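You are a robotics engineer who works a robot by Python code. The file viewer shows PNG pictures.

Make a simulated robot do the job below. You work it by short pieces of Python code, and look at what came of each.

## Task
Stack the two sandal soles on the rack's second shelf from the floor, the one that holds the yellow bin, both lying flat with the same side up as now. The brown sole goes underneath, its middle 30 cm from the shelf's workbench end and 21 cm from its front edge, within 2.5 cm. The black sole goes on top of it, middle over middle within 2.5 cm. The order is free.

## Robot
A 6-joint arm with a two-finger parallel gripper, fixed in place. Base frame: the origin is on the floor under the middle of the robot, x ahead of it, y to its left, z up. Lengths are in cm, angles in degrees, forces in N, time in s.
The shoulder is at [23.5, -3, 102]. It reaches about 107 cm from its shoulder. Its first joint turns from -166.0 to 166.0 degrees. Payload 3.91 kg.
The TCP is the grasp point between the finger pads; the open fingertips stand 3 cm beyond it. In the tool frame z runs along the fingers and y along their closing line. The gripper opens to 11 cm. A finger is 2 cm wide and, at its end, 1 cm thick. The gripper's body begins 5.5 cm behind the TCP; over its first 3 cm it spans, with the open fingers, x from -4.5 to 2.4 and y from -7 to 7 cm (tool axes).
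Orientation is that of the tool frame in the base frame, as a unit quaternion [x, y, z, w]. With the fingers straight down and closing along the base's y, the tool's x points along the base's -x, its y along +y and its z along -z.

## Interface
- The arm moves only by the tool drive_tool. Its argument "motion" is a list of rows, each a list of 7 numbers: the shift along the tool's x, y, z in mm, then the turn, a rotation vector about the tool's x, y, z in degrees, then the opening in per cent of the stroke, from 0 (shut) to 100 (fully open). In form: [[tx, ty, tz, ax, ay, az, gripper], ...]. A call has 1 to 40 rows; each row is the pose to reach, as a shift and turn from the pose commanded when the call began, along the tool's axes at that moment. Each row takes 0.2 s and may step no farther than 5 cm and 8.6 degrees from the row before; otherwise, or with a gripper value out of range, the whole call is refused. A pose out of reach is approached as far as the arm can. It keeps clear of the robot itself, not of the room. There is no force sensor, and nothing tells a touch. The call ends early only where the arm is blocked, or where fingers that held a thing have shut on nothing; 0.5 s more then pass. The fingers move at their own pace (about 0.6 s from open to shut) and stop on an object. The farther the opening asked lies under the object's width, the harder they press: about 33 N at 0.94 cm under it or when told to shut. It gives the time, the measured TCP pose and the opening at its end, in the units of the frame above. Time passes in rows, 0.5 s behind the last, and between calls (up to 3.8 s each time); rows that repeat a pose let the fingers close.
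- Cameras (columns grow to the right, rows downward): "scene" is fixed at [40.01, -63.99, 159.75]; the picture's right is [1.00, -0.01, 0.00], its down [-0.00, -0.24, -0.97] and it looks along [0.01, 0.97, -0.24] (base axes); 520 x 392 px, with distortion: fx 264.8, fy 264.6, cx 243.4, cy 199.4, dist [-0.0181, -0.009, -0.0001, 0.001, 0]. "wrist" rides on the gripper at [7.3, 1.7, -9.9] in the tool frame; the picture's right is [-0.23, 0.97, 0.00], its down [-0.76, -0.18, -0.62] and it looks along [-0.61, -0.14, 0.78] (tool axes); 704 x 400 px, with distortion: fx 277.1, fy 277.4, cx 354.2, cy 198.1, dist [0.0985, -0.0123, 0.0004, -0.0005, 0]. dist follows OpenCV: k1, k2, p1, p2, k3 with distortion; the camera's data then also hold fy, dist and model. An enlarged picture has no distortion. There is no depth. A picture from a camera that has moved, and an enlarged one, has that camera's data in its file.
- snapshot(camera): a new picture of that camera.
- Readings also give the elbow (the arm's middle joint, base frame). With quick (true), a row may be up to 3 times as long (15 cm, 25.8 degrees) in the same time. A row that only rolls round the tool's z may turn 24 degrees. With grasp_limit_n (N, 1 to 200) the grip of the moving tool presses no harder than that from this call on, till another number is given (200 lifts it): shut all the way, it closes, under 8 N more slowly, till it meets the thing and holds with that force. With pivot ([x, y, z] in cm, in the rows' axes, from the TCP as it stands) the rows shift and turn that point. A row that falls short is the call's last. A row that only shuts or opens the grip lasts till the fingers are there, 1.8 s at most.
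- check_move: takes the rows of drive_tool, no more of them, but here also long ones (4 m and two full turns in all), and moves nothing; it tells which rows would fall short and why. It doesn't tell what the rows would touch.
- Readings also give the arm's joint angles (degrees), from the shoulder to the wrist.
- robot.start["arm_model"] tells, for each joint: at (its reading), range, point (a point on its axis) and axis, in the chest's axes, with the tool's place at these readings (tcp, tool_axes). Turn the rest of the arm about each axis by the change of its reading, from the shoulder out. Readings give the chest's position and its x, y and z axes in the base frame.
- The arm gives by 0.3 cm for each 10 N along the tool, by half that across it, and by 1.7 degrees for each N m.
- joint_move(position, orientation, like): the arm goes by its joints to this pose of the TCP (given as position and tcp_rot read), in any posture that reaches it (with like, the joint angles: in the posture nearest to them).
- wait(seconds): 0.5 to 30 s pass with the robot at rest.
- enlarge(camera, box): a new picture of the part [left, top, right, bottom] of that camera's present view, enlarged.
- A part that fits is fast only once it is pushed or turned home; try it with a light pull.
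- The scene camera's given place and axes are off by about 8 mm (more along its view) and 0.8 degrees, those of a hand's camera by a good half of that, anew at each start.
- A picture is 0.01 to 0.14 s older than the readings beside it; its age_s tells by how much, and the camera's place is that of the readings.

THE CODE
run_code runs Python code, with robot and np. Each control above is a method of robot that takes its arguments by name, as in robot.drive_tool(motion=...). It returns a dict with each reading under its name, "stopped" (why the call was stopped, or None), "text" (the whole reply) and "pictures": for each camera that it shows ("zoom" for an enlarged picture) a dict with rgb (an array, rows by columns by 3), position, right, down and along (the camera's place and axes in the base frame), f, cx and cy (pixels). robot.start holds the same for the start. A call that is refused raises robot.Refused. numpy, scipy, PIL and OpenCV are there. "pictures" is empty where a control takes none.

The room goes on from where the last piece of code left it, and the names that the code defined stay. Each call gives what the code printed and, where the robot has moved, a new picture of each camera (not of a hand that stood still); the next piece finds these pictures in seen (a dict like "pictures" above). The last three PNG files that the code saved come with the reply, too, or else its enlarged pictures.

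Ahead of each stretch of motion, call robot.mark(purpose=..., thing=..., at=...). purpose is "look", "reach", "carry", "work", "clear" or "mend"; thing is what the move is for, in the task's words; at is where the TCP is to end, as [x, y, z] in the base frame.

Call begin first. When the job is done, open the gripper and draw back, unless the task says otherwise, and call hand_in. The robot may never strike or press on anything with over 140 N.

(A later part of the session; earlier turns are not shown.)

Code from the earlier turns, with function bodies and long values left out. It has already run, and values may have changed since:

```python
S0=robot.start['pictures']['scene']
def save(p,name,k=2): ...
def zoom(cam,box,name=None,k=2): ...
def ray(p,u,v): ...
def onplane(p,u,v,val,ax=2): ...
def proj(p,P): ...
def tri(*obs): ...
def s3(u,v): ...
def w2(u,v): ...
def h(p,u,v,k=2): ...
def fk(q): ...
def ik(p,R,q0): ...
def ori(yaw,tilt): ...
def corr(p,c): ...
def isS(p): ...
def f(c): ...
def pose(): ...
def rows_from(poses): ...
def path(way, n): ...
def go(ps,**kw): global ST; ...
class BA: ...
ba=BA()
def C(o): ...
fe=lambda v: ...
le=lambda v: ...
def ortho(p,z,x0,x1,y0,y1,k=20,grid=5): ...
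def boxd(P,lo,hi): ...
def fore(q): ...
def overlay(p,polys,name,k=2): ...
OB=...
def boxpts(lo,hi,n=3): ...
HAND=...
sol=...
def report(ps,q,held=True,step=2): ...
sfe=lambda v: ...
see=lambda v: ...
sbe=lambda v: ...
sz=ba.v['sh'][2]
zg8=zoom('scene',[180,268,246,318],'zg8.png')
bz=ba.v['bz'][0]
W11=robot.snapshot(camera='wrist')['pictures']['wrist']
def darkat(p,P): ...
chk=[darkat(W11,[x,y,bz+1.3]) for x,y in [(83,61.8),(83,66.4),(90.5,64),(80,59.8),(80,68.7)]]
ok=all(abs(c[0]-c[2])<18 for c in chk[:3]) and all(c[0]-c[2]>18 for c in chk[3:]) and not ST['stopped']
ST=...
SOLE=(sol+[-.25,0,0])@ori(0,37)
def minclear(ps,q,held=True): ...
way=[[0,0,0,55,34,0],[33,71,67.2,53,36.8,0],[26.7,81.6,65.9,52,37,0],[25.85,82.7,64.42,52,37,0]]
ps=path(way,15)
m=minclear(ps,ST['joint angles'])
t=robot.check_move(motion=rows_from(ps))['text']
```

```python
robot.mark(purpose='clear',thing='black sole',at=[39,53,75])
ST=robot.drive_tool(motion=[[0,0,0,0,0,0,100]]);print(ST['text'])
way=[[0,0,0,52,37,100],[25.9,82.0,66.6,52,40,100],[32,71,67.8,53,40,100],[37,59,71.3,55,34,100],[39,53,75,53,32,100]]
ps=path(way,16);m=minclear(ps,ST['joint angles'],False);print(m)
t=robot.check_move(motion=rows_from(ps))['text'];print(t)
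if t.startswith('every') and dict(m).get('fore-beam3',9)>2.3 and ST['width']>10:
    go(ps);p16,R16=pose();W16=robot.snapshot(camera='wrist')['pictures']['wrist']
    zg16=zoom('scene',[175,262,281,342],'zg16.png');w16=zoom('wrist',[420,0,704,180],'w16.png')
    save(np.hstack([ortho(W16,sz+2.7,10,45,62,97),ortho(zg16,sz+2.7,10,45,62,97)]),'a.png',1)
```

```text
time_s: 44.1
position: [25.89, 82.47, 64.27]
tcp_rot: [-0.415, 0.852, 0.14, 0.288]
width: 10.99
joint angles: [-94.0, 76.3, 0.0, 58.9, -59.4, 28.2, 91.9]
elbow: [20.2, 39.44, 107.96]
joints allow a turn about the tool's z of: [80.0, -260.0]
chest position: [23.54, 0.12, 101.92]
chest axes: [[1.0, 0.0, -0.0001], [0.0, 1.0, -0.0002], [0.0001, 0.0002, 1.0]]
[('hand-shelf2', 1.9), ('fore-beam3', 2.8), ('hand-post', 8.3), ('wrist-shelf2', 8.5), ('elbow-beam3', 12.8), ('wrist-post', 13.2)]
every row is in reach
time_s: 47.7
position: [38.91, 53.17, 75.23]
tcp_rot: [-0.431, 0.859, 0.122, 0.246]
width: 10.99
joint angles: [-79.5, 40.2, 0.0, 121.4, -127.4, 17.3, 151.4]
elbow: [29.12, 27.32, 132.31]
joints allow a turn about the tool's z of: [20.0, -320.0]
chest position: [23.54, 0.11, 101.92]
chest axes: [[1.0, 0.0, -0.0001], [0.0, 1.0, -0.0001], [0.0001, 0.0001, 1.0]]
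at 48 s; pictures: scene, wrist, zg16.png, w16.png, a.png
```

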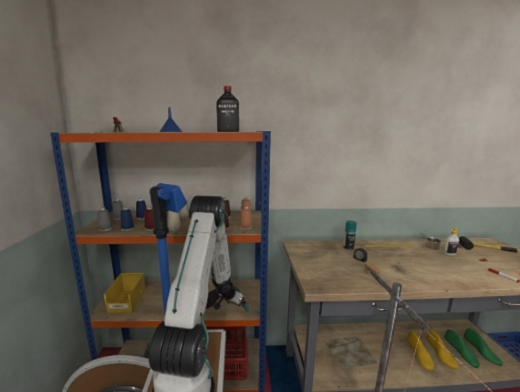

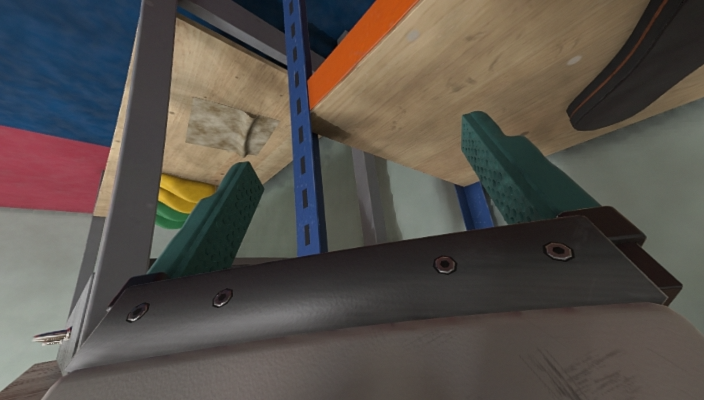

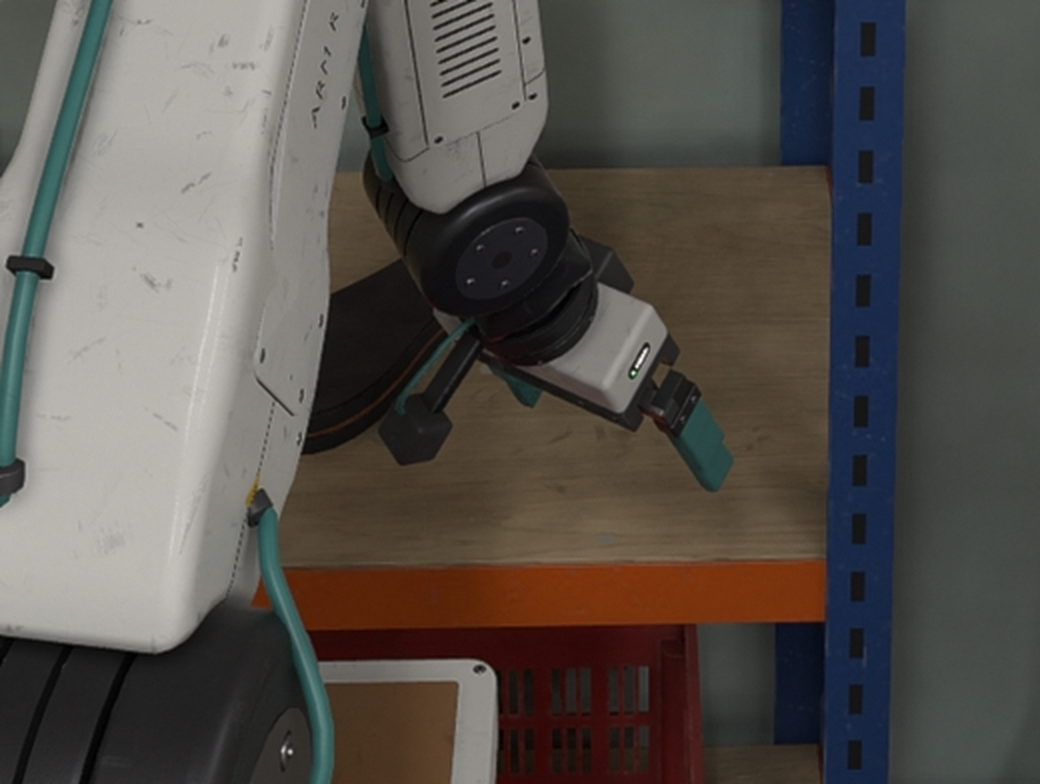

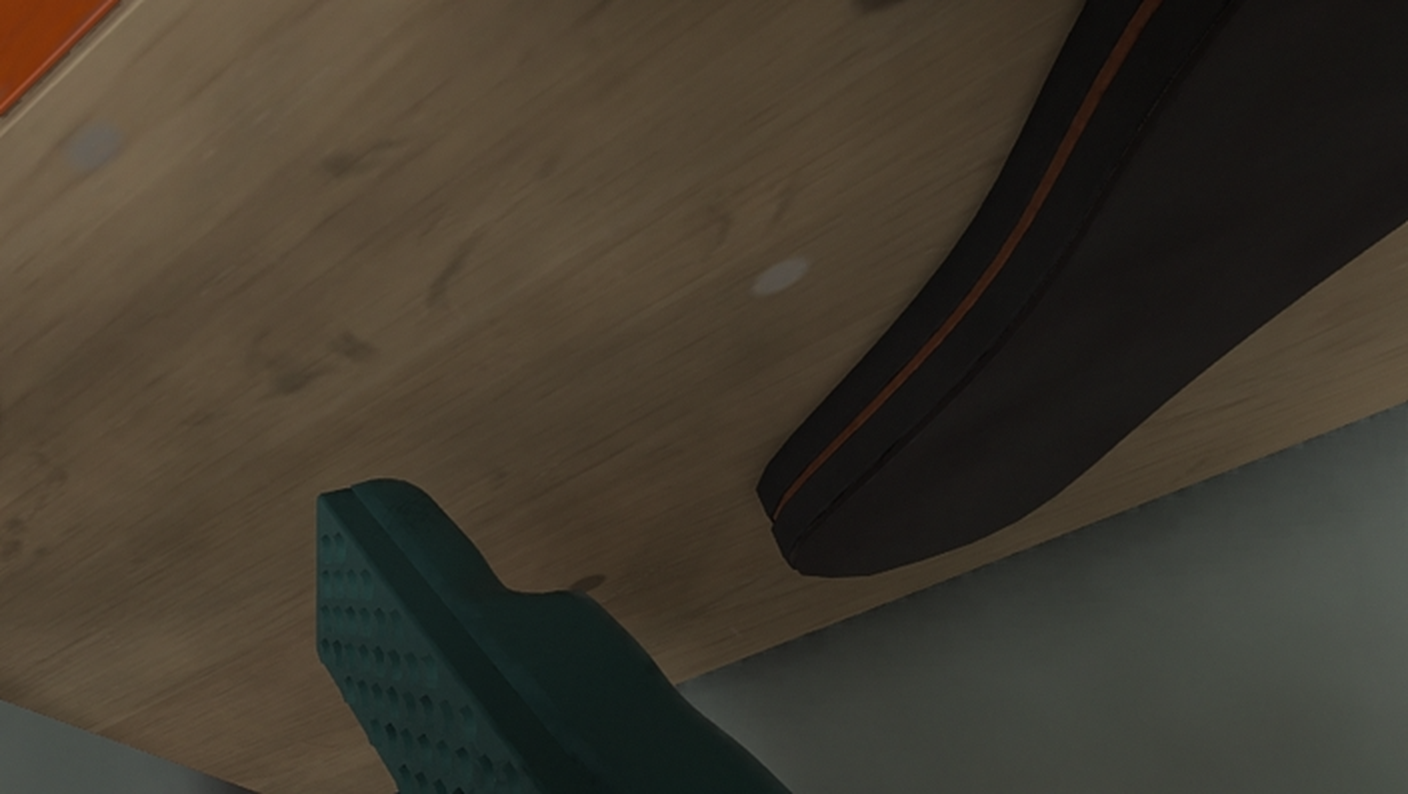

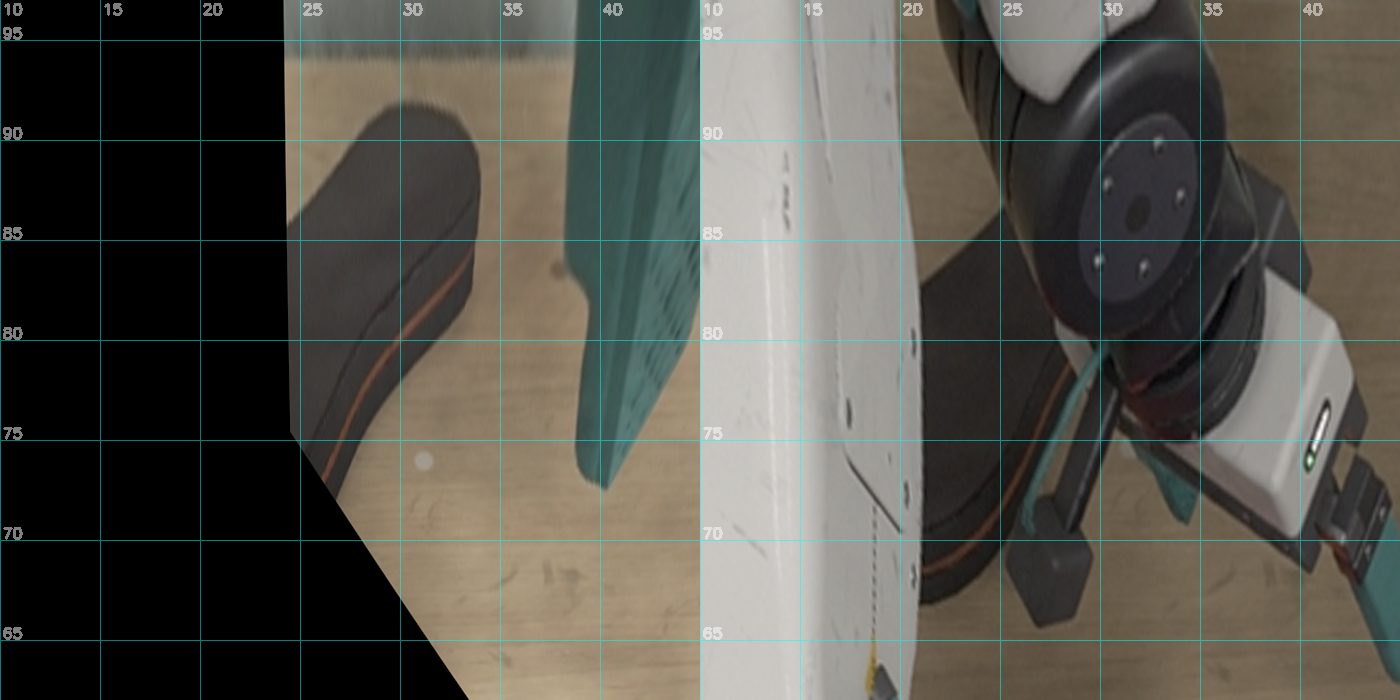

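```python
print('front',onplane(*C(h(w16,60,60)),sz),'end',onplane(*C(h(w16,100,735)),sz))
Sf=robot.snapshot(camera='scene')['pictures']['scene']
save(np.vstack([S0['rgb'][75:],Sf['rgb'][75:]]),'cmp.png',2)
```

```text
front [38.08 60.6  59.66] end [54.58 83.77 59.66]
at 48 s; pictures: cmp.png
```

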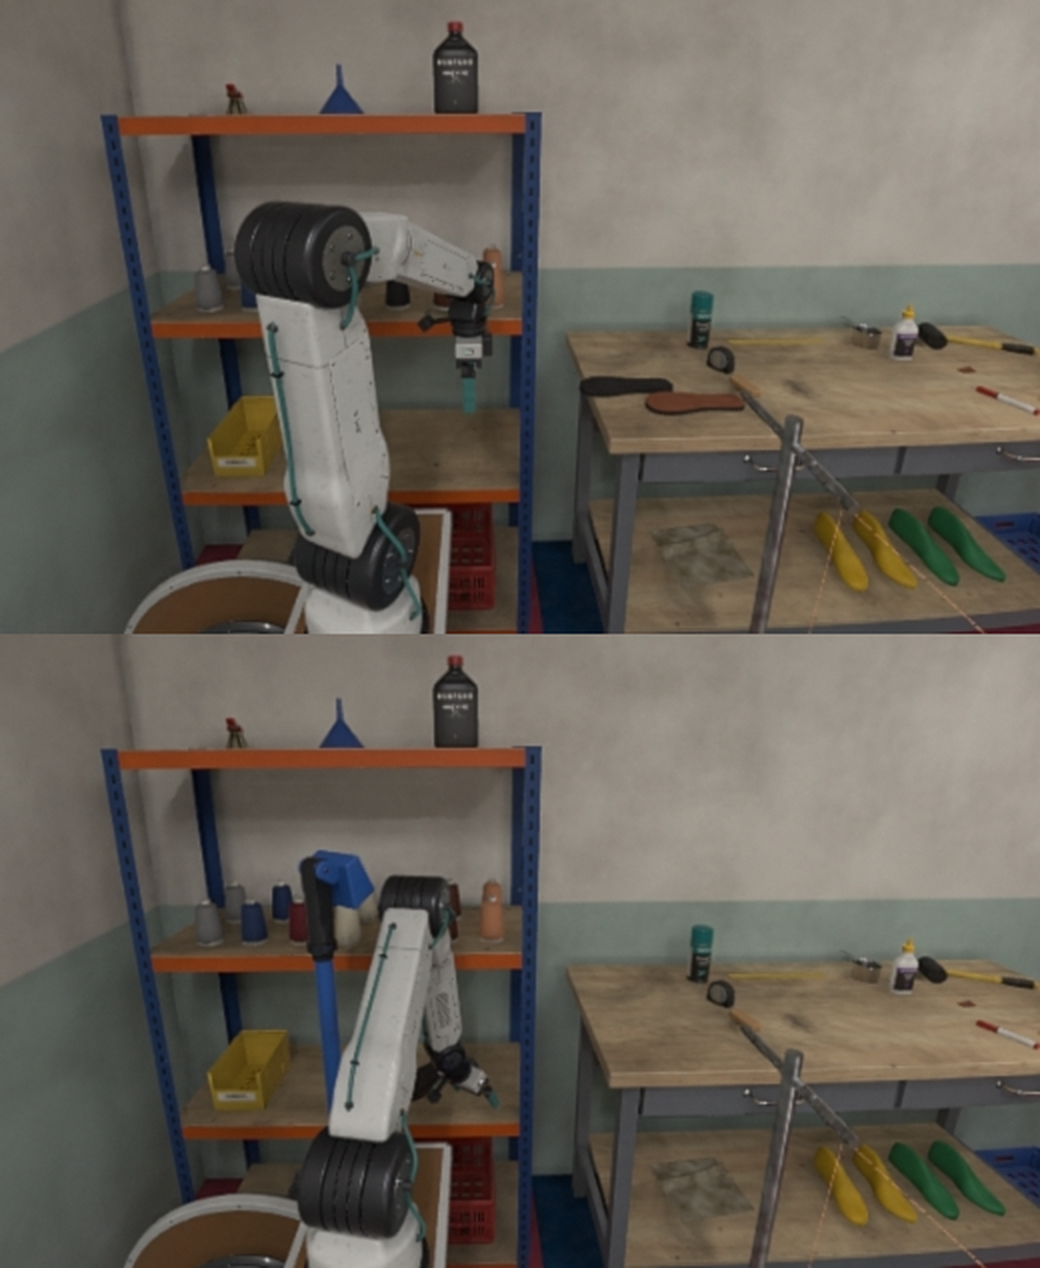

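Request:
hand_in()

```text
Handed in.
```

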